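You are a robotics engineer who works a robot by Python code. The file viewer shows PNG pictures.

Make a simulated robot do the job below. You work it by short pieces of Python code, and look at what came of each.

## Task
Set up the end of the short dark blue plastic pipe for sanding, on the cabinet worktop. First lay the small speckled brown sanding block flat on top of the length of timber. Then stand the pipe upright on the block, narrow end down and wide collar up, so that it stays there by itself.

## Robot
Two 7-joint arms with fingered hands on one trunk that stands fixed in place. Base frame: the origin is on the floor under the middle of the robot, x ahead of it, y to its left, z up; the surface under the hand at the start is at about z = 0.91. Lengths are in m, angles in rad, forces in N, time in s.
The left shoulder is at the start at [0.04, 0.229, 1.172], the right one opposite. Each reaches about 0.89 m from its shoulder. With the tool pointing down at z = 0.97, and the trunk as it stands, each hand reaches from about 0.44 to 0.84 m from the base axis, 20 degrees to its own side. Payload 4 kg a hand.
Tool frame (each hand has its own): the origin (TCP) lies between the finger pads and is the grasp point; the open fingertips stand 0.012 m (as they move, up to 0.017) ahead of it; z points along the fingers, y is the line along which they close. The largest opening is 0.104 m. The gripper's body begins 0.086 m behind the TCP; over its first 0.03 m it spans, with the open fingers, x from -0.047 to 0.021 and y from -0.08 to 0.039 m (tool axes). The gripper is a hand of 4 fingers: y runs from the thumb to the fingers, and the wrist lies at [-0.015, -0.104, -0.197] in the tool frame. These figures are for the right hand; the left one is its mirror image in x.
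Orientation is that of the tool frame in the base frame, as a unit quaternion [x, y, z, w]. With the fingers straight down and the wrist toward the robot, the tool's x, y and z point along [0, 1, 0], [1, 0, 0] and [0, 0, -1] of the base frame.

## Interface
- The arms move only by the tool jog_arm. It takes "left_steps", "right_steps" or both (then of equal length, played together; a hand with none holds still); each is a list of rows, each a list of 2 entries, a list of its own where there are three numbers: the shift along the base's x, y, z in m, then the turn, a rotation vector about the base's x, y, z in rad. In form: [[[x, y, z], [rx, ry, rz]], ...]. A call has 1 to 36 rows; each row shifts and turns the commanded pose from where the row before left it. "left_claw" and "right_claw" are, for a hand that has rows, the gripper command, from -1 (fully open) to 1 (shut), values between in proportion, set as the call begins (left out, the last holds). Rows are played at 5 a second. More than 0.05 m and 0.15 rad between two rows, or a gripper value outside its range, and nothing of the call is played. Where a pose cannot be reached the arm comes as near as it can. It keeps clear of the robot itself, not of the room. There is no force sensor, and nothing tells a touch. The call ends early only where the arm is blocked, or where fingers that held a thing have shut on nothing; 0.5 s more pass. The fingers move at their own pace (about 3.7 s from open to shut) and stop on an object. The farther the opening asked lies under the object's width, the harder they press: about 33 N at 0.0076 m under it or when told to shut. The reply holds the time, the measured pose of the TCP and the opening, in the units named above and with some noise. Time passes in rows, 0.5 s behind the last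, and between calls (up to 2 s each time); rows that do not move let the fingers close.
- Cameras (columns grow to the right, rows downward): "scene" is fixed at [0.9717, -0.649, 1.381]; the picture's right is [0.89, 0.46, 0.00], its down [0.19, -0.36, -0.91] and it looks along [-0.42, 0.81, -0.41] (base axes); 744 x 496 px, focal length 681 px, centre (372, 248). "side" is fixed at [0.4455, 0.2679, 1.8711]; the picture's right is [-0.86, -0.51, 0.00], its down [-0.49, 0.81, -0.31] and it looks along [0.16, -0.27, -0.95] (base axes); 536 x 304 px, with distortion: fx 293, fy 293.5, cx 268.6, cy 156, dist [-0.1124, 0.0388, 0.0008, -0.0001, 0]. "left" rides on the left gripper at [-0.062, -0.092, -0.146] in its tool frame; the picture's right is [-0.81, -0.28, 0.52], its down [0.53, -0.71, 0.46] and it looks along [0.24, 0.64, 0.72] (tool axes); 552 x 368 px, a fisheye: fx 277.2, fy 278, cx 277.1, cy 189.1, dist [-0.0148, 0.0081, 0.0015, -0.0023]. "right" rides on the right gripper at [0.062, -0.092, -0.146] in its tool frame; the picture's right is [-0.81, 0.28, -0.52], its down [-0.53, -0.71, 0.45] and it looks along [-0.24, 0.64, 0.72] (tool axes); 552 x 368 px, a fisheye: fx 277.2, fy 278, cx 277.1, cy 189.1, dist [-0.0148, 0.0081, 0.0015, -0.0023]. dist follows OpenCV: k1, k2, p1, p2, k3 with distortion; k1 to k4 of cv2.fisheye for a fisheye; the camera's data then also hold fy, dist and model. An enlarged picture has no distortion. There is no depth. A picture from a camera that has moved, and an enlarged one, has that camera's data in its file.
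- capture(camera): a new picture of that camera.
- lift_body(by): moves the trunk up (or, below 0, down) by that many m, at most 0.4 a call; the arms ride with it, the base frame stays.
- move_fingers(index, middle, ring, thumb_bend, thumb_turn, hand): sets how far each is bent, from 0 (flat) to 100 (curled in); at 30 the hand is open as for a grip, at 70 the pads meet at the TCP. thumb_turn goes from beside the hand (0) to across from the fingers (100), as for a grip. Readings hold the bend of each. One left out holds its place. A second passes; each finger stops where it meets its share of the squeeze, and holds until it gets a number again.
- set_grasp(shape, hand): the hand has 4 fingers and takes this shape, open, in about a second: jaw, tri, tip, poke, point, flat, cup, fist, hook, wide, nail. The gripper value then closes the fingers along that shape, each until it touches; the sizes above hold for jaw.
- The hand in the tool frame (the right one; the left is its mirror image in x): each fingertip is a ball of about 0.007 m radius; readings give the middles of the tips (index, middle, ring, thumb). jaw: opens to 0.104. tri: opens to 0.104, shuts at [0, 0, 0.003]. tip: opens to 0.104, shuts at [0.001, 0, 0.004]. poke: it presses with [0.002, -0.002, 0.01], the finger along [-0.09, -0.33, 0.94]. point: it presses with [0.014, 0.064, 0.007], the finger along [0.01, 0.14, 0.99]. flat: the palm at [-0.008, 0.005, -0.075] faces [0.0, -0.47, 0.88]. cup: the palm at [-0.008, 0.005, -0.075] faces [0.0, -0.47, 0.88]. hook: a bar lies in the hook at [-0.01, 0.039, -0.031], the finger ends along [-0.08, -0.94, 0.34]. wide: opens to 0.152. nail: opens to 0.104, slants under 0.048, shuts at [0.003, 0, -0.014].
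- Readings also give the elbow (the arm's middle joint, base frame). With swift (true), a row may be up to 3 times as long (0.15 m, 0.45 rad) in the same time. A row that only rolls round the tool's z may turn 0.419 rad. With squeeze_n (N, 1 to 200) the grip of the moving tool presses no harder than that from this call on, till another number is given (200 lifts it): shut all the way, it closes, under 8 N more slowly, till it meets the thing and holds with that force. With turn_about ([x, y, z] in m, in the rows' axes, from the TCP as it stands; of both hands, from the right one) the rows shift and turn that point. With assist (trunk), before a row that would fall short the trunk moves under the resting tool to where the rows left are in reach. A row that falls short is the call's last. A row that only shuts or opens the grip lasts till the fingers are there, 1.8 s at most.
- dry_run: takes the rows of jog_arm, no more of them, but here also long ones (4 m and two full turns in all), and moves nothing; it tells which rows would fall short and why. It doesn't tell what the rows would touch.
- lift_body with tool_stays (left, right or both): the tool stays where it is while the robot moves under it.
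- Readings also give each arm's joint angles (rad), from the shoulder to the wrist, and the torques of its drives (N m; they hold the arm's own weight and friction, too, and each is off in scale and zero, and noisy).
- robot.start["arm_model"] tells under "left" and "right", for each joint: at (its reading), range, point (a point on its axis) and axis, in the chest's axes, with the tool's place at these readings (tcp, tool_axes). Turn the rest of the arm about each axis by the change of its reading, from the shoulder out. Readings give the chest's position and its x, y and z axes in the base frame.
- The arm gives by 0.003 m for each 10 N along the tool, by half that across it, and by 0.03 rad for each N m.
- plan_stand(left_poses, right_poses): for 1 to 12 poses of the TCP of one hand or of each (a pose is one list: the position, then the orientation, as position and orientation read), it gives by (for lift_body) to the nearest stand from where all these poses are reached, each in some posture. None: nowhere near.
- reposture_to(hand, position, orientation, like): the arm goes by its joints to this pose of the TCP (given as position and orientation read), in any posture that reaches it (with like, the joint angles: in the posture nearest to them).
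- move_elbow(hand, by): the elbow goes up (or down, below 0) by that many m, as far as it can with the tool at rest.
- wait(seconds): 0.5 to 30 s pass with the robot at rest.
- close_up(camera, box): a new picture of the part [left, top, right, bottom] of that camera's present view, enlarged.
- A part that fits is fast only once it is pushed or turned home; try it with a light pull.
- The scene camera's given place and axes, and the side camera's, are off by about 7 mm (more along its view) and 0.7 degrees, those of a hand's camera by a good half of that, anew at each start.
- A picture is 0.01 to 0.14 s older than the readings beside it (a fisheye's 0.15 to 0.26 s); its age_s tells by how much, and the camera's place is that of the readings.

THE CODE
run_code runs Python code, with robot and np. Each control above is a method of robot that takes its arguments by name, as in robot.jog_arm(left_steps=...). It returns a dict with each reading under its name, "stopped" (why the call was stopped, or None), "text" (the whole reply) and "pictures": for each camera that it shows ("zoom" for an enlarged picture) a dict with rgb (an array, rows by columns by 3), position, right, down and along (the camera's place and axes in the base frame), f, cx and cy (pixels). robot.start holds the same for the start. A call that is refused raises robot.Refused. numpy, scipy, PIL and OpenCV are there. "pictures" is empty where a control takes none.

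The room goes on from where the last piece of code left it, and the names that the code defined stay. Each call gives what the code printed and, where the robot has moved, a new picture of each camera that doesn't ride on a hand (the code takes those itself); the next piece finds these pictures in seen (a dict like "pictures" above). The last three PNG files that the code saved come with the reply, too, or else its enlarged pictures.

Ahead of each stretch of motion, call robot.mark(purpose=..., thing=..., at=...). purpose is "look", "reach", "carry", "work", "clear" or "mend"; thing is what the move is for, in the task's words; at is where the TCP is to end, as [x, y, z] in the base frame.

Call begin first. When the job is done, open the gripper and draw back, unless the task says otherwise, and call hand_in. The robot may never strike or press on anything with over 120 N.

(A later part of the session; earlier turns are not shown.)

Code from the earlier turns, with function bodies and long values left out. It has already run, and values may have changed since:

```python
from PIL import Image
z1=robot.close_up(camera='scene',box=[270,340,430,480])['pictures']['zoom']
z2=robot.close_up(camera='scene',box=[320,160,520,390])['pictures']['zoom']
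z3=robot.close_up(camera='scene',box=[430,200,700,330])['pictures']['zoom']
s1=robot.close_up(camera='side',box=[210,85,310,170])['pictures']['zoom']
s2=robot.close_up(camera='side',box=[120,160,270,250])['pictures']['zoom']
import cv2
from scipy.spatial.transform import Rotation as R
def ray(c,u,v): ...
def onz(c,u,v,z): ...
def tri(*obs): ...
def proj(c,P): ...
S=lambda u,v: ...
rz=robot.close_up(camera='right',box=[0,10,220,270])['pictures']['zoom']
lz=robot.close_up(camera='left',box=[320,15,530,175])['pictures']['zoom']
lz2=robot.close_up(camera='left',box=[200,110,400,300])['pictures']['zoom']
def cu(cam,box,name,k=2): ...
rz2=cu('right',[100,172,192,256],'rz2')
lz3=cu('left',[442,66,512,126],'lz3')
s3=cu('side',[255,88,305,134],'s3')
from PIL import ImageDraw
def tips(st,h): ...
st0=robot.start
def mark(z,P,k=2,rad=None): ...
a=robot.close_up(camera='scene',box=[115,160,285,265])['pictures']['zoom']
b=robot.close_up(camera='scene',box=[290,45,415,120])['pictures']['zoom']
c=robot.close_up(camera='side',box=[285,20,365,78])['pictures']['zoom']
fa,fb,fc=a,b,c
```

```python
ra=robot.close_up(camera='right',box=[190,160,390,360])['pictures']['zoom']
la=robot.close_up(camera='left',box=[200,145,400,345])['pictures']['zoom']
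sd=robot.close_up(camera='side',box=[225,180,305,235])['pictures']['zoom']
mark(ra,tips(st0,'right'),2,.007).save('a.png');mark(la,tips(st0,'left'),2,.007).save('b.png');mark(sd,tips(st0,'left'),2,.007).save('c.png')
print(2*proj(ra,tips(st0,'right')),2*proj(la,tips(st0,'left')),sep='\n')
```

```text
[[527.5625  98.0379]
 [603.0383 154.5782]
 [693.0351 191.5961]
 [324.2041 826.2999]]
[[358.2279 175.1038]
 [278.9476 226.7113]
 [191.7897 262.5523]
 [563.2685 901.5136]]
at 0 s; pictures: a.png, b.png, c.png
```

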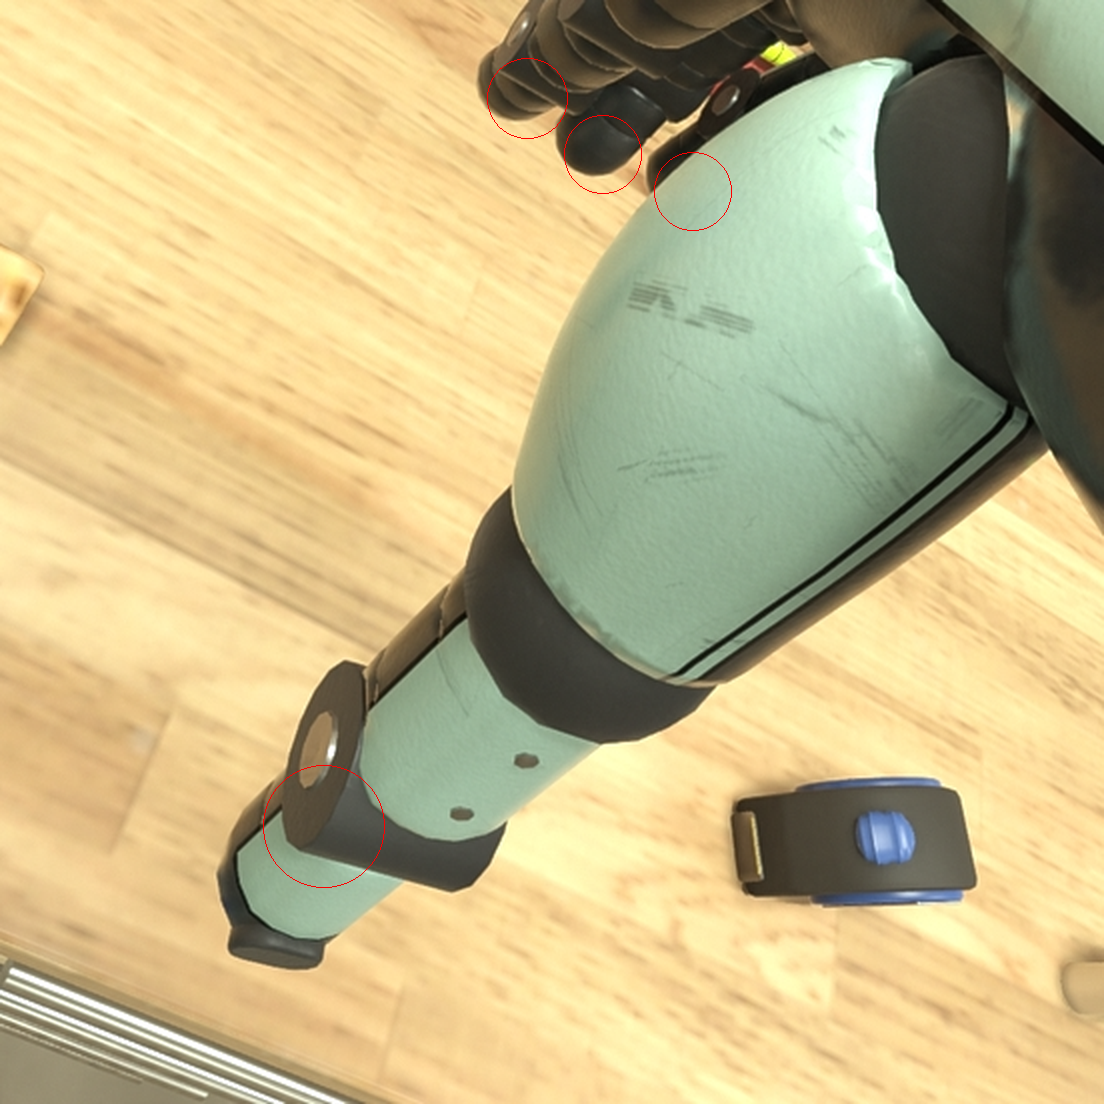

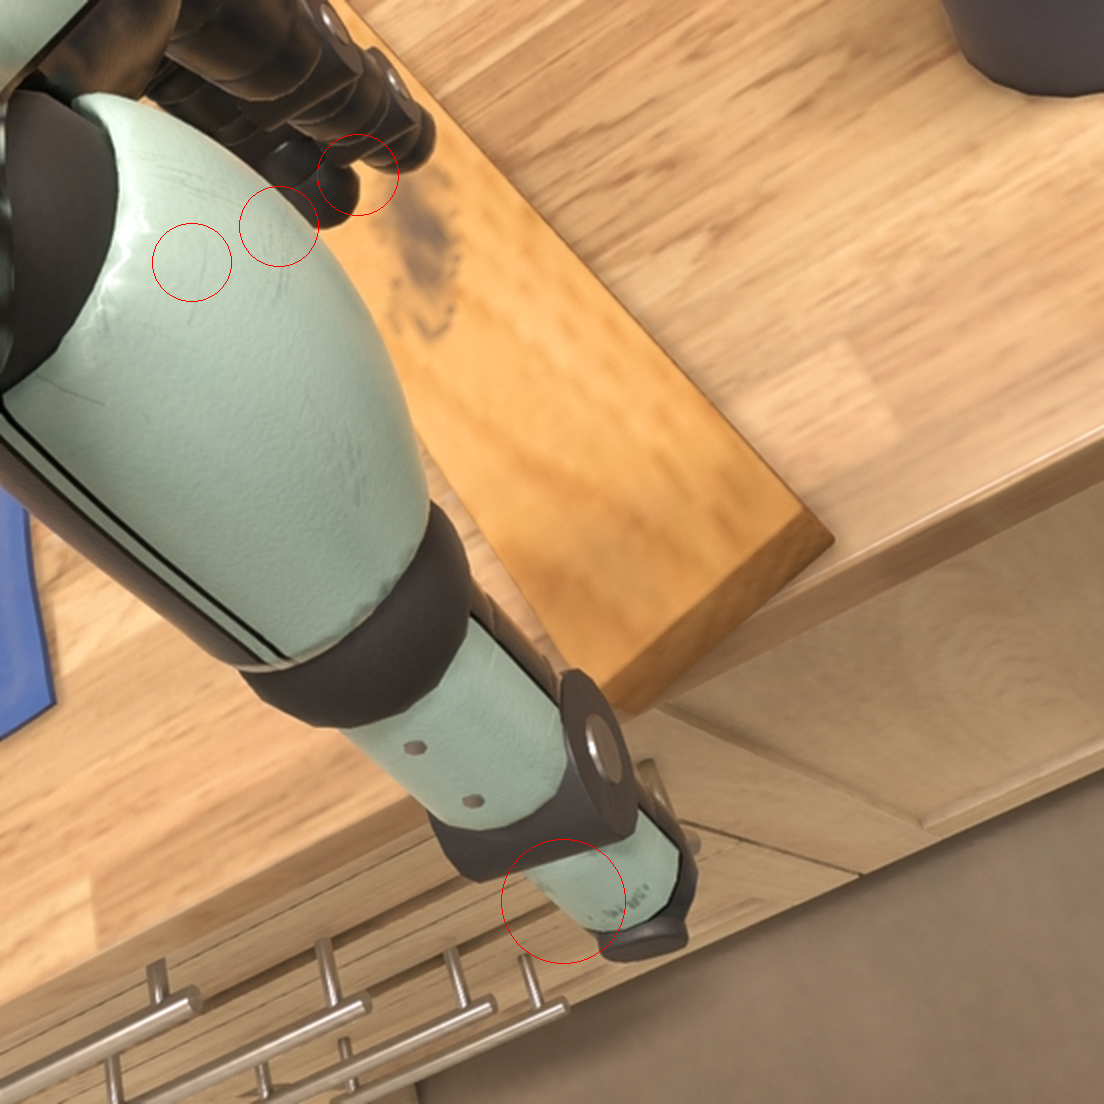

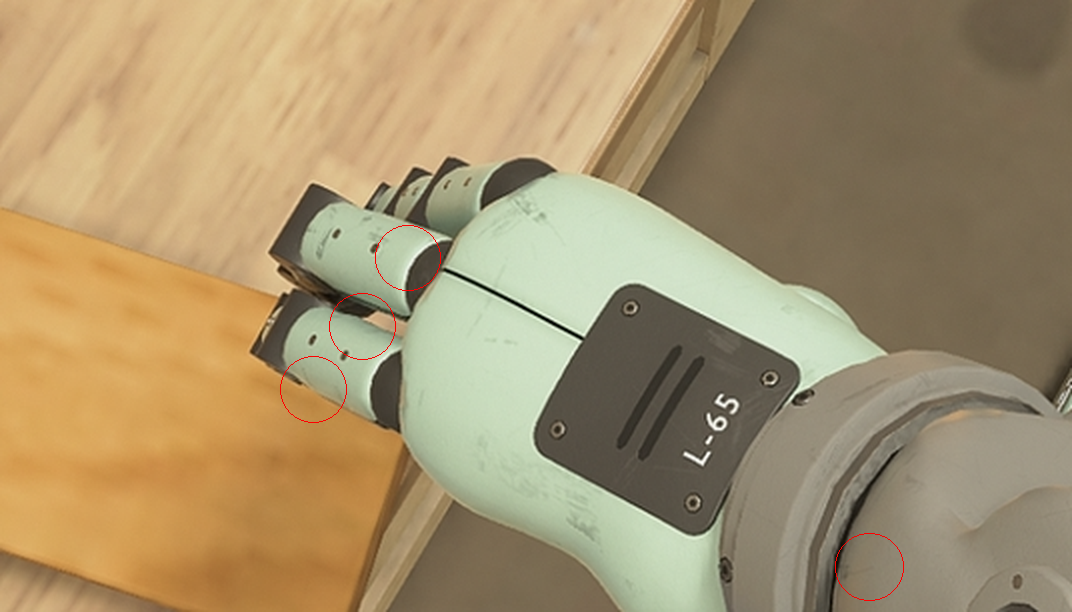

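```python
from scipy.optimize import least_squares
cams=['scene','side','right','left']
def corr(c,x):
    M=np.stack([c['right'],c['down'],c['along']],1)
    U,_,Vt=np.linalg.svd(M);M=U@Vt
    M2=M@R.from_rotvec(x[3:]).as_matrix()
    d=dict(c);d['position']=np.array(c['position'])+M@x[:3];d['right'],d['down'],d['along']=M2.T
    return d
OBS=[] # cam, pic, name, u, v, sigma px
def add(cam,pic,k,sig,**pts):
    for n,(u,v) in pts.items():
        if k=='S': u,v=S(u,v)
        else: u,v=u/k,v/k
        OBS.append((cam,pic,n,u,v,sig))
add('scene',z1,1,2.5,A=(155,311),B=(340,376),C=(519,161),D=(348,110),Bb=(344,448),Ab=(160,381))
add('right',rz2,2,2,A=(838,868),B=(1047,531),C=(398,163),D=(97,475),Db=(101,557))
add('left',lz3,2,2,A=(928,437),B=(630,323),C=(94,662),D=(320,803),Db=(316,888),Cb=(95,750))
add('side',s3,2,1.5,A=(697,191),B=(505,87),C=(292,403),D=(492,511),Db=(491,547))
add('scene',z3,1,1.5,T1=(602,286),T2=(585,214),T1b=(593,349),K=(220,102))
add('side',s2,'S',1,T1=(220,100),T2=(141,268),T3=(893,515),N=(535,292))
add('right',rz,2,1,T2=(296,444),K=(217,359))
add('left',lz2,2,1.5,T1=(305,180),T4=(835,760),T4b=(864,795))
add('left',lz2,2,4,N=(418,462)); add('scene',z3,1,5,N=(228,215))
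add('left',lz,2,1.5,PT=(819,298)); add('side',fc,2,1.5,PT=(76,282))
add('scene',fa,1,4,rT=(113,226),rR=(495,378),rM=(560,369),rI=(615,325))
add('scene',fb,1,4,lT=(131,311),lI=(541,362),lM=(577,352),lR=(612,322))
add('side',fc,2,2,rI=(290,326),rT=(665,491))
add('right',ra,2,3,rI=(518,80),rM=(598,135),rR=(686,170),rT=(283,872))
add('left',la,2,3,lI=(396,132),lM=(318,188),lT=(635,868))
known={}
for h,p in (('right','r'),('left','l')):
    nom=np.array([[0.006,0.059,0.003],[-0.011,0.059,0.004],[-0.028,0.06,0],[0,-0.06,0.002]])*([1,1,1] if h=='right' else [-1,1,1])
    loc=(nom+np.array(st0[h+'_fingertips']))/2
    W=R.from_quat(st0[h+'_orientation']).apply(loc)+st0[h+'_position']
    for n,w in zip('IMRT',W): known[p+n]=w
def rect(cx,cy,yaw,L,W):
    e=np.array([np.cos(yaw),np.sin(yaw)]);n=np.array([-e[1],e[0]]);c=np.array([cx,cy])
    return [c+a*e*L/2+b*n*W/2 for a,b in ((-1,-1),(1,-1),(1,1),(-1,1))]
def model(x):
    P=dict(known)
    zt=x[24]
    bx,by,byaw,bw,bl,bh=x[25:31]
    for n,p in zip('ABCD',rect(bx,by,byaw,bw,bl)): P[n]=np.r_[p,zt+bh];P[n+'b']=np.r_[p,zt]
    tx,ty,tyaw,tl,tw,th=x[31:37]
    for n,p in zip(['T4','T1','T2','T3'],rect(tx,ty,tyaw,tl,tw)): P[n]=np.r_[p,zt+th];P[n+'b']=np.r_[p,zt]
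    P['K']=np.r_[x[37:39],zt+0.004];P['N']=np.r_[x[39:41],zt+th];P['PT']=np.r_[x[41:43],zt+0.0035]
    return P
def res(x):
    P=model(x);r=[]
    for cam,pic,n,u,v,s in OBS:
        i=cams.index(cam);r+=list((proj(corr(pic,x[6*i:6*i+6]),P[n])[0]-[u,v])/s)
    for i in range(4):
        k=1 if i<2 else .6
        r+=list(x[6*i:6*i+3]/(0.006*k))+list(x[6*i+3:6*i+6]/(0.01*k))
    return np.array(r)
x0=np.r_[np.zeros(24),0.91,0.67,-0.155,0,0.06,0.11,0.03,0.72,0.27,0.23,0.38,0.088,0.04,onz(z3,220,102,.914)[:2],0.72,0.27,onz(fc,38,141,.914)[:2]]
sol=least_squares(res,x0,loss='soft_l1');X=sol.x
print(X[:24].reshape(4,6));print('table',X[24],'block',X[25:31],'timber',X[31:37])
r=res(X)
for o,e in zip(OBS,r[:2*len(OBS)].reshape(-1,2)):
    if abs(e).max()>1.5: print(o[0],o[2],e)
print(np.sqrt(np.diag(np.linalg.inv(sol.jac.T@sol.jac)))[24:37])
def C(cam,pic): i=cams.index(cam); return corr(pic,X[6*i:6*i+6])
```

```text
[[-0.006  -0.0038  0.0006 -0.0038 -0.007   0.012 ]
 [ 0.001   0.0061  0.0018 -0.0044  0.0004 -0.003 ]
 [ 0.0027  0.0018  0.0117 -0.0011  0.0001  0.0023]
 [-0.0056  0.0055  0.0026 -0.0044 -0.0057  0.0034]]
table 0.9113208029519659 block [ 0.6596 -0.15   -0.0003  0.0611  0.1092  0.0257] timber [0.7115 0.277  0.2361 0.3803 0.0884 0.0354]
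right A [ 0.6468 -1.6145]
right Db [-0.8876 -2.4507]
scene K [  0.803  119.4966]
right T2 [1.5086 0.1523]
right K [ -2.0917 126.5835]
scene N [1.9087 0.6876]
[0.0014 0.0009 0.0008 0.0039 0.0004 0.0005 0.0007 0.0011 0.0015 0.0036
 0.0015 0.0011 0.0012]
at 0 s; pictures: none, as the robot has not moved
```

```python
OBS=[o for o in OBS if not(o[2]=='K' and o[0]=='right')]
sol=least_squares(res,X,loss='soft_l1');X=sol.x
print(X[:24].reshape(4,6));print('table',X[24],'block',X[25:31],'timber',X[31:37])
r=res(X)
for o,e in zip(OBS,r[:2*len(OBS)].reshape(-1,2)):
    if abs(e).max()>1.5: print(o[0],o[2],e)
zt=X[24]
top=[('scene',z2,1,[(278,72),(467,76),(372,42),(372,106),(320,98),(425,100),(320,47),(425,49)]),
     ('side',s1,'S',[(299,298),(556,290),(430,176),(435,410),(340,205),(515,203),(335,375),(520,373)]),
     ('right',rz,2,[(220,545),(300,501),(549,620),(470,664),(330,637),(470,545)]),
     ('left',lz,2,[(80,618),(270,478),(332,520),(140,658),(250,622),(150,522)])]
bot=[('scene',z2,1,[(296,427),(330,447),(365,453),(400,450),(436,430)]),
     ('scene',z1,1,[(497,66),(555,100),(620,108),(690,95),(726,70)]),
     ('side',s1,'S',[(388,522),(420,547),(460,553),(500,545),(535,515)]),
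     ('right',rz,2,[(425,862),(480,882),(530,875),(556,855)]),
     ('left',lz,2,[(212,905),(250,915),(300,903),(335,878)])]
def px(k,p): return S(*p) if k=='S' else (p[0]/k,p[1]/k)
def rimres(rim,cx,cy,z,r):
    return [np.hypot(*(onz(C(cam,pic),*px(k,p),z)[:2]-[cx,cy]))-r for cam,pic,k,ps in rim for p in ps]
st=least_squares(lambda x:rimres(top,*x),[.67,.02,1.12,.047]);print(st.x,np.std(st.fun))
sb=least_squares(lambda x:rimres(bot,x[0],x[1],zt,x[2]),[.67,.02,.04]);print(sb.x,np.std(sb.fun))
# collar lower edge
o,d=ray(C('scene',z2),372,206)
for t in np.linspace(.6,.9,3000):
    p=o+d*t
    if np.hypot(*(p[:2]-st.x[:2]))<st.x[3]: print(p);break
sc=C('scene',st0['pictures']['scene']);sdc=C('side',st0['pictures']['side'])
print('glue tip',tri((sc,703,182),(sdc,109,168)),'brush ring',tri((sc,563,428),(sdc,220,79)),'brush end',tri((sc,598,294),(sdc,178,150)))
print('edge',onz(sc,130,495,zt),onz(sc,340,310,zt))
```

```text
[[-0.0057 -0.0037  0.0003 -0.0036 -0.0073  0.0116]
 [ 0.0013  0.006   0.0023 -0.0043 -0.0001 -0.0025]
 [ 0.0027  0.0017  0.0119 -0.0023  0.0005  0.0056]
 [-0.0054  0.0056  0.0026 -0.0037 -0.0064  0.0036]]
table 0.9109574817731261 block [ 0.6599 -0.15   -0.0023  0.0611  0.1091  0.0261] timber [0.7117 0.2768 0.2356 0.3801 0.0881 0.0361]
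right A [ 0.6568 -1.6356]
right Db [-0.8451 -1.8223]
left T4b [ 1.6172 -0.1829]
scene N [1.97   0.6681]
[0.6697 0.0201 1.1201 0.0494] 0.0009282484007851658
[0.6709 0.02   0.0444] 0.0006967897276521836
[ 0.6911 -0.0243  1.0653]
glue tip (array([0.9488, 0.3197, 1.0818]), [0.0014, 0.0014]) brush ring (array([ 0.8841, -0.1331,  0.9781]), [0.001, 0.001]) brush end (array([0.858 , 0.1565, 0.9696]), [0.0008, 0.0008])
edge [ 0.5312 -0.3276  0.911 ] [0.5314 0.0643 0.911 ]
at 0 s; pictures: none, as the robot has not moved
```

```python
from scipy.interpolate import CubicSpline, PchipInterpolator
from scipy.spatial.transform import Slerp
Rdown=R.from_matrix(np.array([[0,1,0],[1,0,0],[0,0,-1.]]).T)
def Rz(a): return R.from_rotvec([0,0,a])
def Rside(a):
    z=np.array([np.cos(a),np.sin(a),0]);x=np.array([0,0,1.]);return R.from_matrix(np.stack([x,np.cross(z,x),z],1))
cmd={h:(np.array(st0[h+'_position']),R.from_quat(st0[h+'_orientation'])) for h in ('left','right')}
def path(start,pts,Rend,n,rot=(0,1),ease=0.25):
    P=np.vstack([start[0]]+list(pts));s=np.r_[0,np.cumsum(np.linalg.norm(np.diff(P,axis=0),axis=1)+1e-9)];s/=s[-1]
    sp=PchipInterpolator(s,P)
    tt=np.linspace(0,1,2001);v=np.minimum(1,np.minimum(tt,1-tt)/ease);v=np.sin(v*np.pi/2)+.03;u=np.cumsum(v);u=(u-u[0])/(u[-1]-u[0])
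    Q=sp(tt);al=np.r_[0,np.cumsum(np.linalg.norm(np.diff(Q,axis=0),axis=1)+1e-12)];al/=al[-1]
    us=np.interp(np.arange(1,n+1)/n,tt,u)
    sl=Slerp([0,1],R.concatenate([start[1],Rend]))
    w=np.clip((us-rot[0])/(rot[1]-rot[0]),0,1)
    if rot!=(0,1): w=.6*w+.4*(3*w**2-2*w**3)
    return [(sp(np.interp(a,al,tt)),sl(min(1,b))) for a,b in zip(us,w)]
def rows(start,poses):
    out=[];p,r=start
    for q,s in poses:
        out.append([[float(v) for v in q-p],[float(v) for v in (s*r.inv()).as_rotvec()]]);p,r=q,s
    return out
def lim(rw): return max(np.linalg.norm(a) for a,b in rw),max(np.linalg.norm(b) for a,b in rw)
tyaw=X[33];te=np.array([np.cos(tyaw),np.sin(tyaw)]);dest=X[31:33]-0.06*te;print(dest)
Rplace=Rz(tyaw-np.pi/2)*Rdown
G=np.array([0.660,-0.155,0.932])
pose=lambda p,r:[float(v) for v in list(p)+list(r.as_quat())]
print(robot.plan_stand(left_poses=[pose(G,Rdown),pose([*dest,0.968],Rplace)])['text'])
print(robot.plan_stand(right_poses=[pose(G,Rdown),pose([*dest,0.968],Rz(tyaw+np.pi/2)*Rdown)])['text'])
A=np.radians(55)
L=[(np.array([.51,0,1.09]),Rdown),(np.array([.58,-.13,1.02]),Rdown),(G+[0,0,.05],Rdown),(G,Rdown),(G+[0,0,.05],Rdown),(np.array([.52,0,1.0]),Rz(-.6)*Rdown),(np.r_[dest,1.0],Rplace),(np.r_[dest,.968],Rplace),(np.array([.60,.45,1.12]),Rplace),(np.array([.60,.45,1.12]),Rplace),(np.array([.60,.45,1.12]),Rplace)]
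W=np.array([.56,-.35,1.12])
Rr=[((cmd['right'][0]+W)/2,Slerp([0,1],R.concatenate([cmd['right'][1],Rside(A)]))(.5))]+[(W,Rside(A))]*7+[(np.array([.6,-.08,1.04]),Rside(A)),(np.array([.67,.02,1.04]),Rside(A)),(np.r_[dest,1.11],Rside(A))]
d=robot.dry_run(left_steps=rows(cmd['left'],L),right_steps=rows(cmd['right'],Rr));print(d)
```

```text
[0.6534 0.2628]
by: None
by: None
{'stopped': None, 'text': "right hand would fall short: row 10, 11 (row 10: the arm would meet the robot's body; short by 0.106 m and 0.0 rad; another posture of the arm reaches the last pose; with assist the robot looks for a place from which the rows are in reach)\nleft fingertips at the last pose, as now bent (base frame): [[0.606, 0.392, 1.117], [0.623, 0.395, 1.116], [0.64, 0.398, 1.12], [0.585, 0.507, 1.118]]\nright fingertips at the last pose, as now bent (base frame): [[0.701, 0.232, 1.116], [0.702, 0.233, 1.099], [0.7, 0.229, 1.082], [0.604, 0.299, 1.11]]", 'right hand would fall short': "row 10, 11 (row 10: the arm would meet the robot's body; short by 0.106 m and 0.0 rad; another posture of the arm reaches the last pose; with assist the robot looks for a place from which the rows are in reach)", 'left fingertips at the last pose, as now bent (base frame)': [[0.606, 0.392, 1.117], [0.623, 0.395, 1.116], [0.64, 0.398, 1.12], [0.585, 0.507, 1.118]], 'right fingertips at the last pose, as now bent (base frame)': [[0.701, 0.232, 1.116], [0.702, 0.233, 1.099], [0.7, 0.229, 1.082], [0.604, 0.299, 1.11]], 'pictures': {}}
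at 0 s; pictures: scene, side
```

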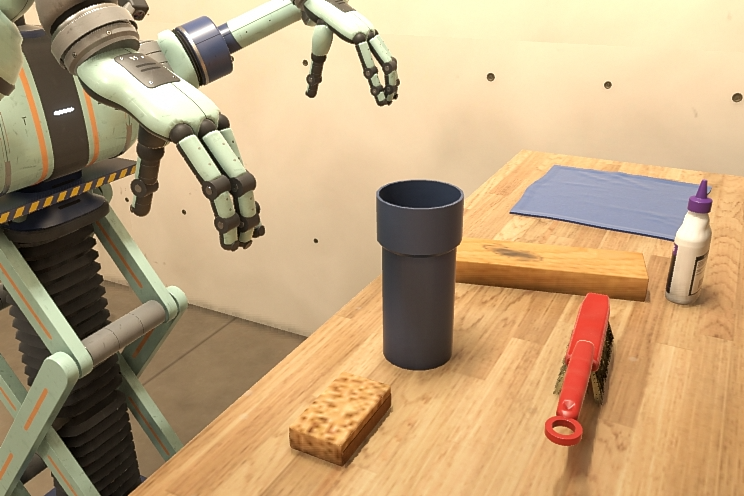

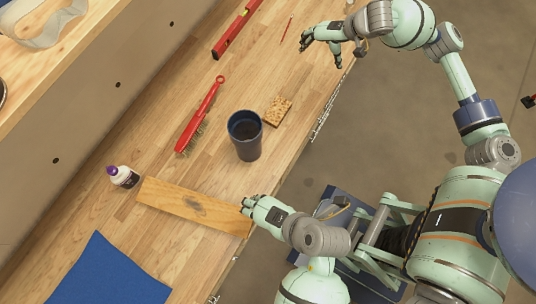

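```python
AM=st0['arm_model'];CP=np.array(st0['chest position']);CA=np.array(st0['chest axes']).T
def fk(h,q):
    m=AM[h];Rm=np.eye(3);t=np.zeros(3);pts=[]
    for i in range(7):
        p=np.array(m['point'][i]);a=np.array(m['axis'][i]);a=a/np.linalg.norm(a)
        pts.append(Rm@p+t)
        Ri=R.from_rotvec(a*(q[i]-m['at'][i])).as_matrix()
        t=t+Rm@(p-Ri@p);Rm=Rm@Ri
    return CA@(Rm@np.array(m['tcp'])+t)+CP,R.from_matrix(CA@Rm@np.array(m['tool_axes']).T),np.array(pts)@CA.T+CP
for h in ('left','right'):
    p,r,pts=fk(h,st0[h+'_joint angles']);print(p,st0[h+'_position'],pts[3],pts[5])
def ik(h,q0,p,r):
    lo,hi=np.array(AM[h]['range']).T
    def f(q):
        a,b,_=fk(h,q);return np.r_[(a-p)*100,(b*r.inv()).as_rotvec()*30,(q-q0)*.3]
    s=least_squares(f,np.clip(q0,lo+1e-3,hi-1e-3),bounds=(lo,hi));return s.x,np.linalg.norm(s.fun[:3])/100
def follow(h,q,start,poses,n=6):
    q=np.array(q)
    for e in poses:
        for p,r in path(start,[e[0]],e[1],n): q,err=ik(h,q,p,r)
        start=e;pts=fk(h,q)[2];print(e[0],q.round(2),round(err,4),'elbow',pts[3].round(2),'wrist',pts[5].round(2))
    return q
follow('left',st0['left_joint angles'],cmd['left'],L[:9]);print()
follow('right',st0['right_joint angles'],cmd['right'],Rr[:2]+Rr[-3:])
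```

```text
[0.4596 0.1954 1.1878] [0.4753, 0.1966, 1.1812] [0.2315 0.4894 1.294 ] [0.352  0.2101 1.3834]
[ 0.5699 -0.253   1.1823] [0.5848, -0.2524, 1.1744] [ 0.2881 -0.4681  1.2055] [ 0.4624 -0.2673  1.3781]
[0.51 0.   1.09] [ 1.95  0.38 -1.65  1.88  1.28 -1.48  1.53] 0.0 elbow [0.35 0.33 1.29] wrist [0.41 0.01 1.29]
[ 0.58 -0.13  1.02] [ 1.79 -0.04 -1.73  1.33  1.18 -1.35  1.45] 0.0 elbow [0.38 0.18 1.24] wrist [ 0.48 -0.12  1.22]
[ 0.66  -0.155  0.982] [ 1.66 -0.25 -1.75  0.78  1.19 -1.19  1.16] 0.0 elbow [0.37 0.11 1.2 ] wrist [ 0.56 -0.14  1.18]
[ 0.66  -0.155  0.932] [ 1.59 -0.26 -1.79  0.77  1.14 -1.13  1.2 ] 0.0 elbow [0.37 0.11 1.17] wrist [ 0.56 -0.14  1.13]
[ 0.66  -0.155  0.982] [ 1.66 -0.25 -1.75  0.78  1.19 -1.19  1.16] 0.0 elbow [0.37 0.11 1.2 ] wrist [ 0.56 -0.14  1.18]
[0.52 0.   1.  ] [ 1.77  0.52 -1.73  1.91  1.2  -1.02  0.94] 0.0 elbow [0.35 0.37 1.23] wrist [0.44 0.07 1.2 ]
[0.6534 0.2628 1.    ] [ 1.55  0.66 -1.42  0.91  2.05 -1.37 -1.12] 0.0 elbow [0.33 0.42 1.17] wrist [0.64 0.37 1.2 ]
[0.6534 0.2628 0.968 ] [ 1.5   0.66 -1.42  0.91  2.04 -1.32 -1.15] 0.0 elbow [0.33 0.42 1.15] wrist [0.64 0.37 1.17]
[0.6  0.45 1.12] [ 1.79  0.75 -1.41  0.48  2.04 -1.83 -1.44] 0.0 elbow [0.31 0.44 1.24] wrist [0.59 0.56 1.32]

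[ 0.5724 -0.3012  1.1472] [ 1.19  1.29 -0.84  1.94 -1.79  0.9  -1.94] 0.0 elbow [ 0.16 -0.55  1.15] wrist [ 0.41 -0.41  1.26]
[ 0.56 -0.35  1.12] [-0.05  1.25  0.07  2.05 -2.52  0.2  -0.91] 0.0 elbow [ 0.07 -0.56  1.06] wrist [ 0.36 -0.45  1.1 ]
[ 0.6  -0.08  1.04] [ 0.22 -0.03 -0.12  2.06 -2.86  0.73 -1.79] 0.0 elbow [ 0.14 -0.21  0.84] wrist [ 0.4  -0.18  1.02]
[0.67 0.02 1.04] [ 0.38 -0.4  -0.02  1.7  -2.86  0.61 -2.17] 0.0049 elbow [ 0.19 -0.09  0.89] wrist [ 0.48 -0.09  1.02]
[0.6534 0.2628 1.11  ] [ 0.71 -0.4  -0.38  1.2  -2.86  0.33 -1.88] 0.0485 elbow [ 0.26 -0.08  0.95] wrist [0.52 0.07 1.05]
at 0 s; pictures: none, as the robot has not moved
```

```python
def short(d): return {k:v for k,v in d.items() if k not in('text','pictures','stopped') and 'fingertips' not in k}
def Lside(a):
    z=np.array([np.cos(a),np.sin(a),0]);x=np.array([0,0,-1.]);return R.from_matrix(np.stack([x,np.cross(z,x),z],1))
PP=np.array([.670,.020,1.04])
for a1,a2 in ((60,80),(70,85),(80,85),(90,90),(75,75)):
    A=np.radians(a1);zz=Rside(A).apply([0,0,1])
    W=np.array([.62,-.37,1.12])
    Rr=[((cmd['right'][0]+W)/2,Slerp([0,1],R.concatenate([cmd['right'][1],Rside(A)]))(.5))]+[(W,Rside(A))]*7+[(PP-.11*zz,Rside(A)),(PP,Rside(A)),(np.r_[dest,1.11],Rside(np.radians(a2)))]
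    print(a1,a2,short(robot.dry_run(left_steps=rows(cmd['left'],L),right_steps=rows(cmd['right'],Rr))))
for a1,a2 in ((-45,-30),(-60,-40),(-75,-50),(-90,-60)):
    A=np.radians(a1);zz=Lside(A).apply([0,0,1])
    LL=L[:8]+[(np.r_[dest,1.04],Rplace),(PP-.13*zz+[0,0,.02],Lside(A)),(PP,Lside(A)),(PP+[0,0,.08],Lside(A)),(np.r_[dest,1.11],Lside(np.radians(a2)))]
    Rr=[(np.array([.56,-.36,1.18]),Rdown)]*len(LL)
    print('L',a1,a2,short(robot.dry_run(left_steps=rows(cmd['left'],LL),right_steps=rows(cmd['right'],Rr))))
print(short(robot.dry_run(left_steps=rows(cmd['left'],L))))
```

```text
60 80 {'every row is in reach': ''}
70 85 {'every row is in reach': ''}
80 85 {'every row is in reach': ''}
90 90 {'every row is in reach': ''}
75 75 {'every row is in reach': ''}
L -45 -30 {'left hand would fall short': 'row 13 (row 13: joint 5 at its end (1 is at the shoulder); short by 0.189 m and 0.192 rad; another posture of the arm reaches the last pose; with assist the robot looks for a place from which the rows are in reach)'}
L -60 -40 {'every row is in reach': ''}
L -75 -50 {'every row is in reach': ''}
L -90 -60 {'every row is in reach': ''}
{'every row is in reach': ''}
at 0 s; pictures: scene, side
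```

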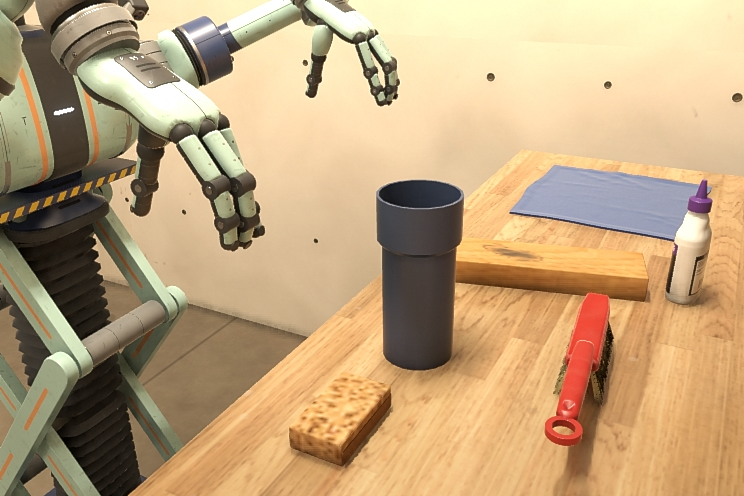

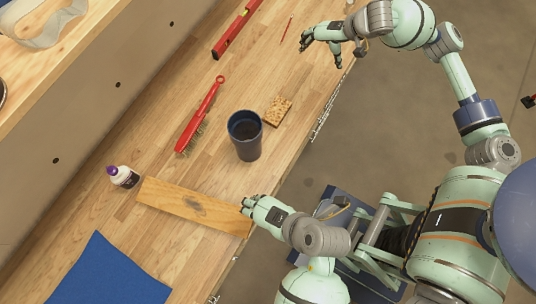

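```python
last=None
def go(left=None,right=None,dry=False,**kw):
    global last
    a={}
    for h,ps in (('left',left),('right',right)):
        if ps is not None: a[h+'_steps']=rows(cmd[h],ps);print(h,'max step',np.round(lim(a[h+'_steps']),4))
    d=short(robot.dry_run(**a))
    if dry or 'every row is in reach' not in d: print(d);return None
    last=robot.jog_arm(**a,**kw)
    for h,ps in (('left',left),('right',right)):
        if ps is not None: cmd[h]=ps[-1]
    rep();return last
def rep():
    print('t',last['t'],'stopped',last['stopped'])
    for h in ('left','right'):
        print(h,last[h+'_position'],'err',np.array(last[h+'_position'])-cmd[h][0],(R.from_quat(last[h+'_orientation'])*cmd[h][1].inv()).as_rotvec(),'w',last[h+'_gripper_width'],'elbow',last[h+'_elbow'],'q',last[h+'_joint angles'],'\n   tips',last[h+'_fingertips'],last[h+'_bend'])
A=np.radians(78);W=np.array([.62,-.35,1.10])
pl=path(cmd['left'],[[.505,0.0,1.10],[.57,-.12,1.03],[.645,-.153,.99],G+[0,0,.04]],Rdown,18)
pr=path(cmd['right'],[W],Rside(A),18,ease=.2)
for (p,_),(q,r) in zip(pl,pr):
    f=p+[.074,.047,0];print(p,round(np.hypot(f[0]-.67,max(0,abs(p[1]+.012-.02)-.036))-.05,3),q)
robot.mark(purpose='reach',thing='sanding block',at=[float(v) for v in G])
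go(left=pl,right=pr,left_claw=-0.7)
l1=robot.capture(camera='left')['pictures']['left']
P=model(X);BP=np.array([P[n] for n in 'ABCD'])
mark(C('left',l1),BP,2).save('a.png')
zz=robot.close_up(camera='scene',box=[250,310,450,480])['pictures']['zoom']
mark(C('scene',zz),tips(last,'left'),1,.007).save('b.png')
```

```text
[0.4753 0.1904 1.1791] 0.14 [ 0.5853 -0.2539  1.1732]
[0.4758 0.1745 1.1736] 0.127 [ 0.5867 -0.2578  1.1703]
[0.4772 0.1508 1.1651] 0.11 [ 0.5888 -0.2634  1.166 ]
[0.4802 0.1222 1.1542] 0.09 [ 0.591  -0.2697  1.1612]
[0.4847 0.0922 1.142 ] 0.071 [ 0.5933 -0.276   1.1564]
[0.4903 0.0625 1.1293] 0.057 [ 0.5956 -0.2823  1.1516]
[0.4968 0.0333 1.116 ] 0.049 [ 0.5979 -0.2886  1.1468]
[0.5039 0.0044 1.1022] 0.042 [ 0.6001 -0.2949  1.142 ]
[ 0.5122 -0.024   1.0881] 0.034 [ 0.6024 -0.3012  1.1372]
[ 0.5232 -0.0515  1.0739] 0.027 [ 0.6047 -0.3075  1.1324]
[ 0.5365 -0.0777  1.0594] 0.028 [ 0.607  -0.3139  1.1276]
[ 0.5527 -0.1018  1.0443] 0.036 [ 0.6092 -0.3202  1.1227]
[ 0.5726 -0.1221  1.0281] 0.047 [ 0.6115 -0.3265  1.1179]
[ 0.5985 -0.1372  1.0149] 0.059 [ 0.6138 -0.3328  1.1131]
[ 0.6247 -0.1477  1.003 ] 0.073 [ 0.6161 -0.3391  1.1083]
[ 0.6453 -0.1531  0.9897] 0.084 [ 0.6181 -0.3446  1.1041]
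[ 0.6562 -0.1547  0.9772] 0.09 [ 0.6195 -0.3485  1.1011]
[ 0.66  -0.155  0.972] 0.092 [ 0.62 -0.35  1.1 ]
left max step [0.0328 0.0003]
right max step [0.0083 0.1024]
t 4.8 stopped None
left [0.6572, -0.1561, 0.9724] err [-0.0028 -0.0011  0.0004] [0.0028 0.     0.0028] w 0.0882 elbow [0.3725, 0.1284, 1.1873] q [1.623, -0.206, -1.649, 0.908, 1.052, -1.267, 1.22] 
   tips [[-0.0058, 0.0507, 0.0034], [0.0116, 0.0514, 0.0041], [0.0269, 0.0526, -0.0001], [0.0005, -0.0534, 0.0031]] [36.0, 36.0, 36.0, 36.0, 98.0]
right [0.6175, -0.3513, 1.1003] err [-0.0025 -0.0013  0.0003] [-0.0066  0.0037  0.0001] w 0.1036 elbow [0.1479, -0.5301, 1.0373] q [0.515, 1.091, -0.318, 1.534, -0.728, 0.634, -2.789] 
   tips [[0.0063, 0.0579, 0.0033], [-0.0116, 0.0583, 0.0048], [-0.0286, 0.0586, 0.0], [0.0, -0.0595, 0.0022]] [30.0, 30.0, 30.0, 30.0, 97.0]
at 5 s; pictures: scene, side, a.png, b.png
```

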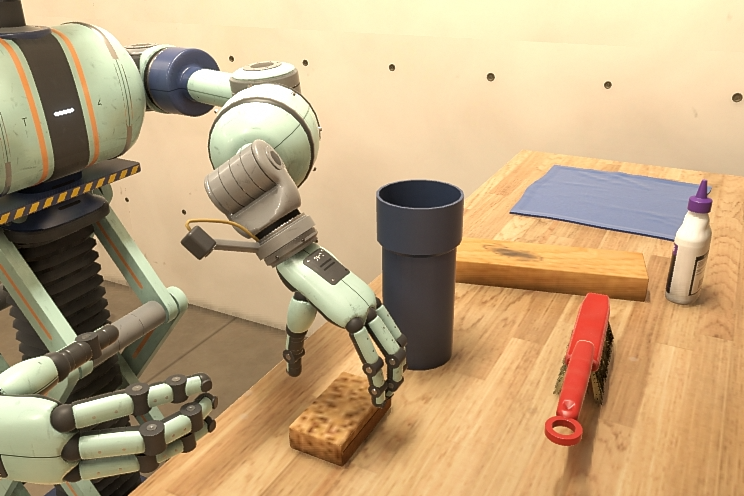

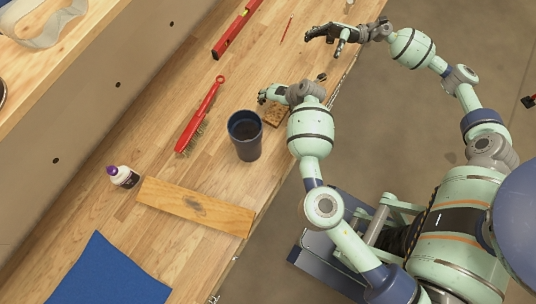

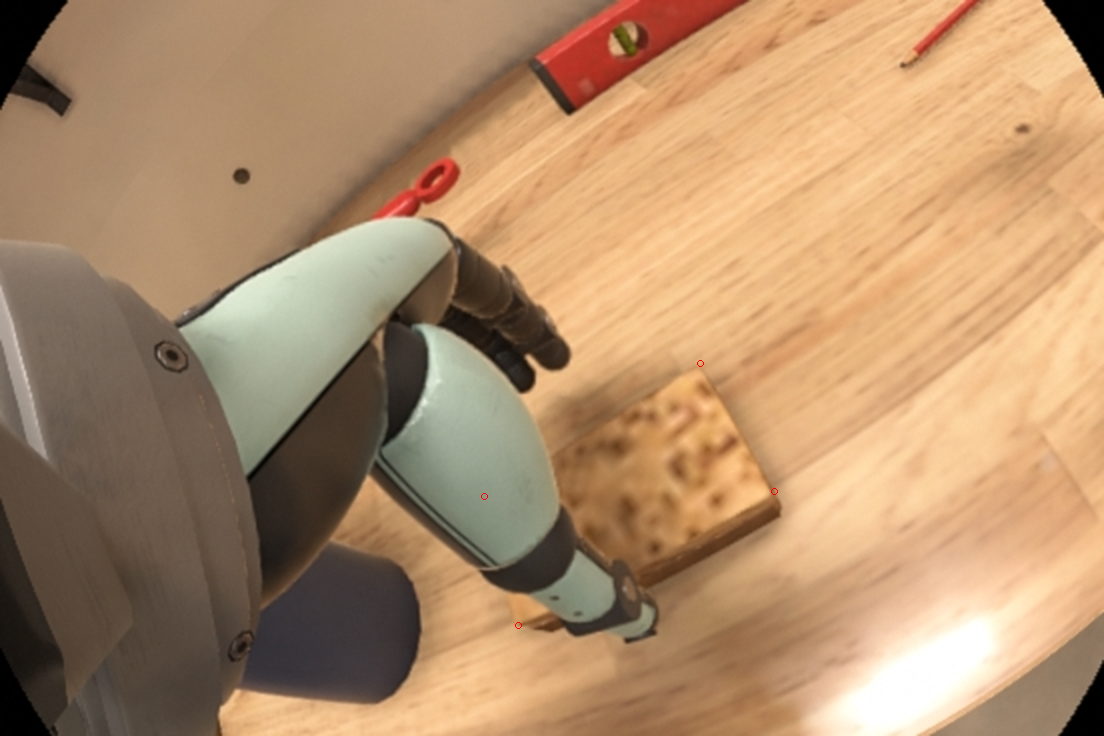

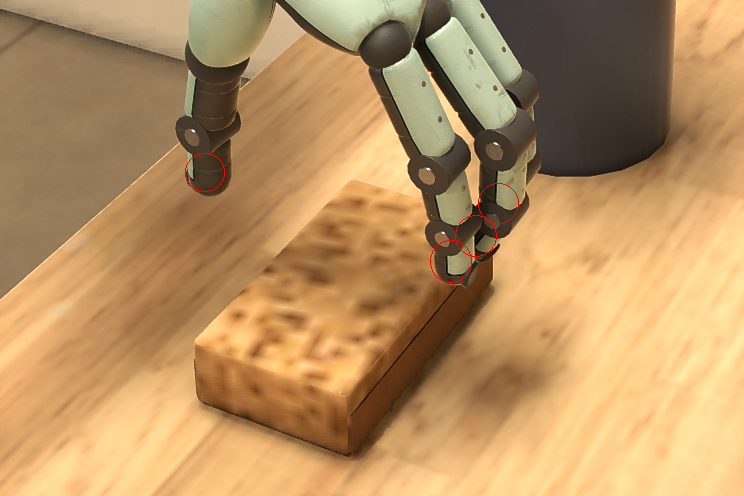

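```python
G2=np.array([0.6615,-0.1545,0.927])
robot.mark(purpose='reach',thing='sanding block',at=[float(v) for v in G2])
go(left=path(cmd['left'],[G2],Rdown,5))
go(left=[cmd['left']],left_claw=1,squeeze_n=20)
gb=last
zz=robot.close_up(camera='scene',box=[250,320,450,480])['pictures']['zoom']
mark(C('scene',zz),BP,1).save('b.png')
l1=robot.capture(camera='left')['pictures']['left']
mark(C('left',l1),BP,2).save('a.png')
```

```text
left max step [0.0109 0.    ]
t 6.2 stopped None
left [0.6596, -0.1557, 0.9273] err [-0.0019 -0.0012  0.0003] [0.0042 0.0014 0.0028] w 0.0882 elbow [0.3682, 0.125, 1.1522] q [1.511, -0.216, -1.623, 0.878, 0.934, -1.236, 1.225] 
   tips [[-0.0058, 0.0507, 0.0034], [0.0116, 0.0514, 0.0041], [0.0269, 0.0526, -0.0001], [0.0005, -0.0534, 0.0031]] [36.0, 36.0, 36.0, 36.0, 98.0]
right [0.6179, -0.3508, 1.0998] err [-0.0021 -0.0008 -0.0002] [-0.0064  0.0057  0.002 ] w 0.1036 elbow [0.1465, -0.5301, 1.0395] q [0.506, 1.084, -0.316, 1.531, -0.726, 0.635, -2.801] 
   tips [[0.0063, 0.0579, 0.0033], [-0.0116, 0.0583, 0.0048], [-0.0286, 0.0586, 0.0], [0.0, -0.0595, 0.0022]] [30.0, 30.0, 30.0, 30.0, 97.0]
left max step [0. 0.]
t 8.3 stopped None
left [0.6596, -0.1559, 0.9277] err [-0.0019 -0.0014  0.0007] [0.0028 0.     0.0028] w 0.0528 elbow [0.3682, 0.125, 1.1522] q [1.511, -0.216, -1.623, 0.878, 0.934, -1.234, 1.225] 
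   tips [[-0.005, 0.0333, 0.0042], [0.0117, 0.0328, 0.0042], [0.0286, 0.0325, -0.0002], [-0.0004, -0.0382, 0.003]] [50.0, 50.0, 51.0, 50.0, 99.0]
right [0.6177, -0.351, 1.1001] err [-0.0023 -0.001   0.0001] [-0.0064  0.0057  0.002 ] w 0.1036 elbow [0.1465, -0.5301, 1.0395] q [0.508, 1.086, -0.316, 1.531, -0.726, 0.635, -2.8] 
   tips [[0.0063, 0.0579, 0.0033], [-0.0116, 0.0583, 0.0048], [-0.0286, 0.0586, 0.0], [0.0, -0.0595, 0.0022]] [30.0, 30.0, 30.0, 30.0, 97.0]
at 8 s; pictures: scene, side, b.png, a.png
```

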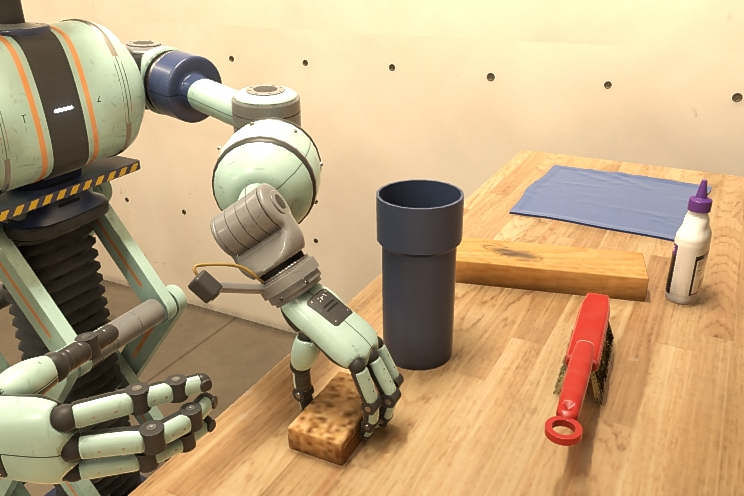

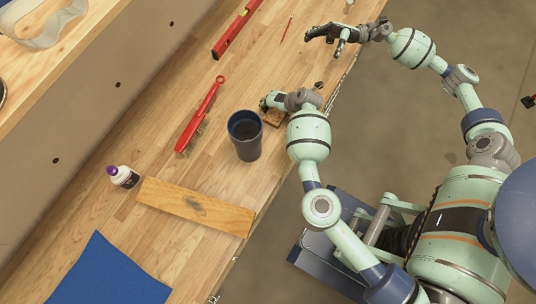

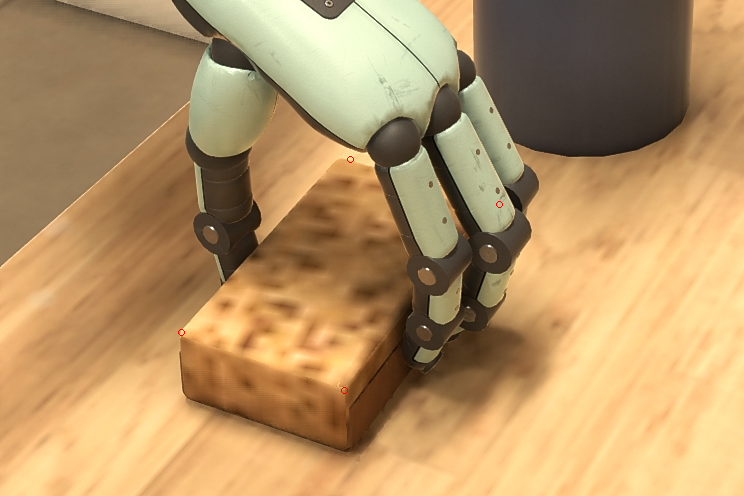

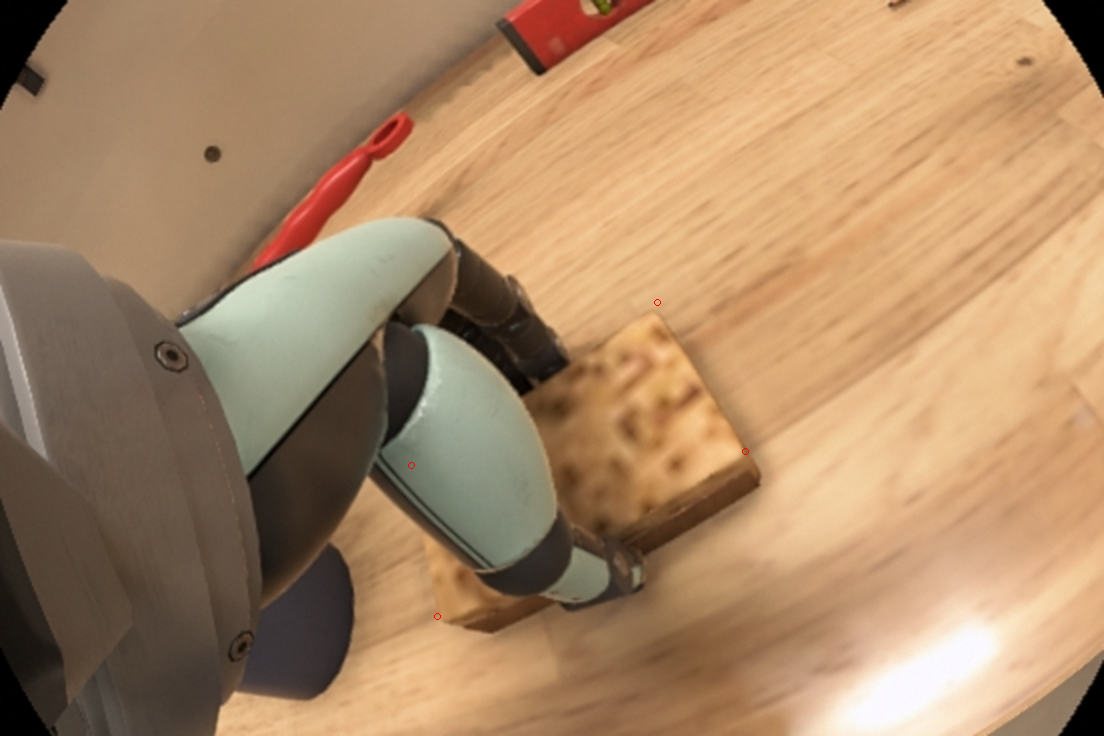

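```python
boff=Rdown.inv().apply([-0.0015,0.006,0])
D=np.r_[dest,0]-Rplace.apply(boff)+[.002,.001,0];D[2]=0.927+X[36]
pl=path(cmd['left'],[[.655,-.154,.955],[.625,-.145,.985],[.555,-.095,1.0],[.52,.02,1.005],[.555,.15,1.01],[D[0]-.02,D[1]-.015,1.0],D+[0,0,.015]],Rplace,22,rot=(.1,.92))
loc=np.array([[a*.055+.006,b*.031,0] for a in np.linspace(-1,1,9) for b in (-1,0,1)]+[[.047,.05,0],[-.02,.05,0]])
print([round(float(np.min(np.linalg.norm((r.apply(loc)+p)[:,:2]-[.67,.02],axis=1))-.05),3) for p,r in pl])
robot.mark(purpose='carry',thing='sanding block',at=[float(v) for v in D])
go(left=pl)
TP=np.array([P[n] for n in ('T1','T2','T3','T4')])
l1=robot.capture(camera='left')['pictures']['left']
mark(C('left',l1),TP,2).save('a.png')
zs=cu('side',[130,160,290,250],'b')
r1=robot.capture(camera='right')['pictures']['right']
u,v=proj(C('right',r1),D)[0];print(u,v)
zr=cu('right',[int(u-45),int(v-45),int(u+45),int(v+45)],'c')
```

```text
[0.064, 0.064, 0.062, 0.057, 0.051, 0.048, 0.045, 0.039, 0.033, 0.031, 0.033, 0.036, 0.042, 0.053, 0.067, 0.084, 0.101, 0.115, 0.127, 0.135, 0.138, 0.14]
left max step [0.0318 0.1077]
t 13.1 stopped None
left [0.6483, 0.2591, 0.9787] err [-0.0016 -0.0019  0.0006] [-0.0022  0.0018 -0.005 ] w 0.0525 elbow [0.3185, 0.4387, 1.1486] q [1.461, 0.726, -1.307, 1.066, 1.958, -1.346, -1.051] 
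   tips [[-0.0062, 0.0335, 0.0035], [0.0117, 0.0328, 0.0042], [0.0286, 0.0325, -0.0002], [0.0003, -0.038, 0.0029]] [50.0, 50.0, 50.0, 51.0, 100.0]
right [0.6178, -0.3509, 1.1001] err [-0.0022 -0.0009  0.0001] [-0.0064  0.0057  0.002 ] w 0.1036 elbow [0.148, -0.5279, 1.0428] q [0.517, 1.093, -0.328, 1.532, -0.716, 0.63, -2.801] 
   tips [[0.0063, 0.0579, 0.0033], [-0.0116, 0.0583, 0.0048], [-0.0286, 0.0586, 0.0], [0.0, -0.0595, 0.0022]] [30.0, 30.0, 30.0, 30.0, 97.0]
b 951.4 465.5 -11.0 (306, 536, 3)
186.24122846879004 364.6117469348568
Traceback (most recent call last):
  File "code14", line 15, in <module>
    zr=cu('right',[int(u-45),int(v-45),int(u+45),int(v+45)],'c')
  File "code4", line 3, in cu
    z=robot.close_up(camera=cam,box=box)['pictures']['zoom']
      ~~~~~~~~~~~~~~^^^^^^^^^^^^^^^^^^^^
Refused: 409 is not a number from 0 to 368
at 13 s; pictures: scene, side, a.png, b.png
```

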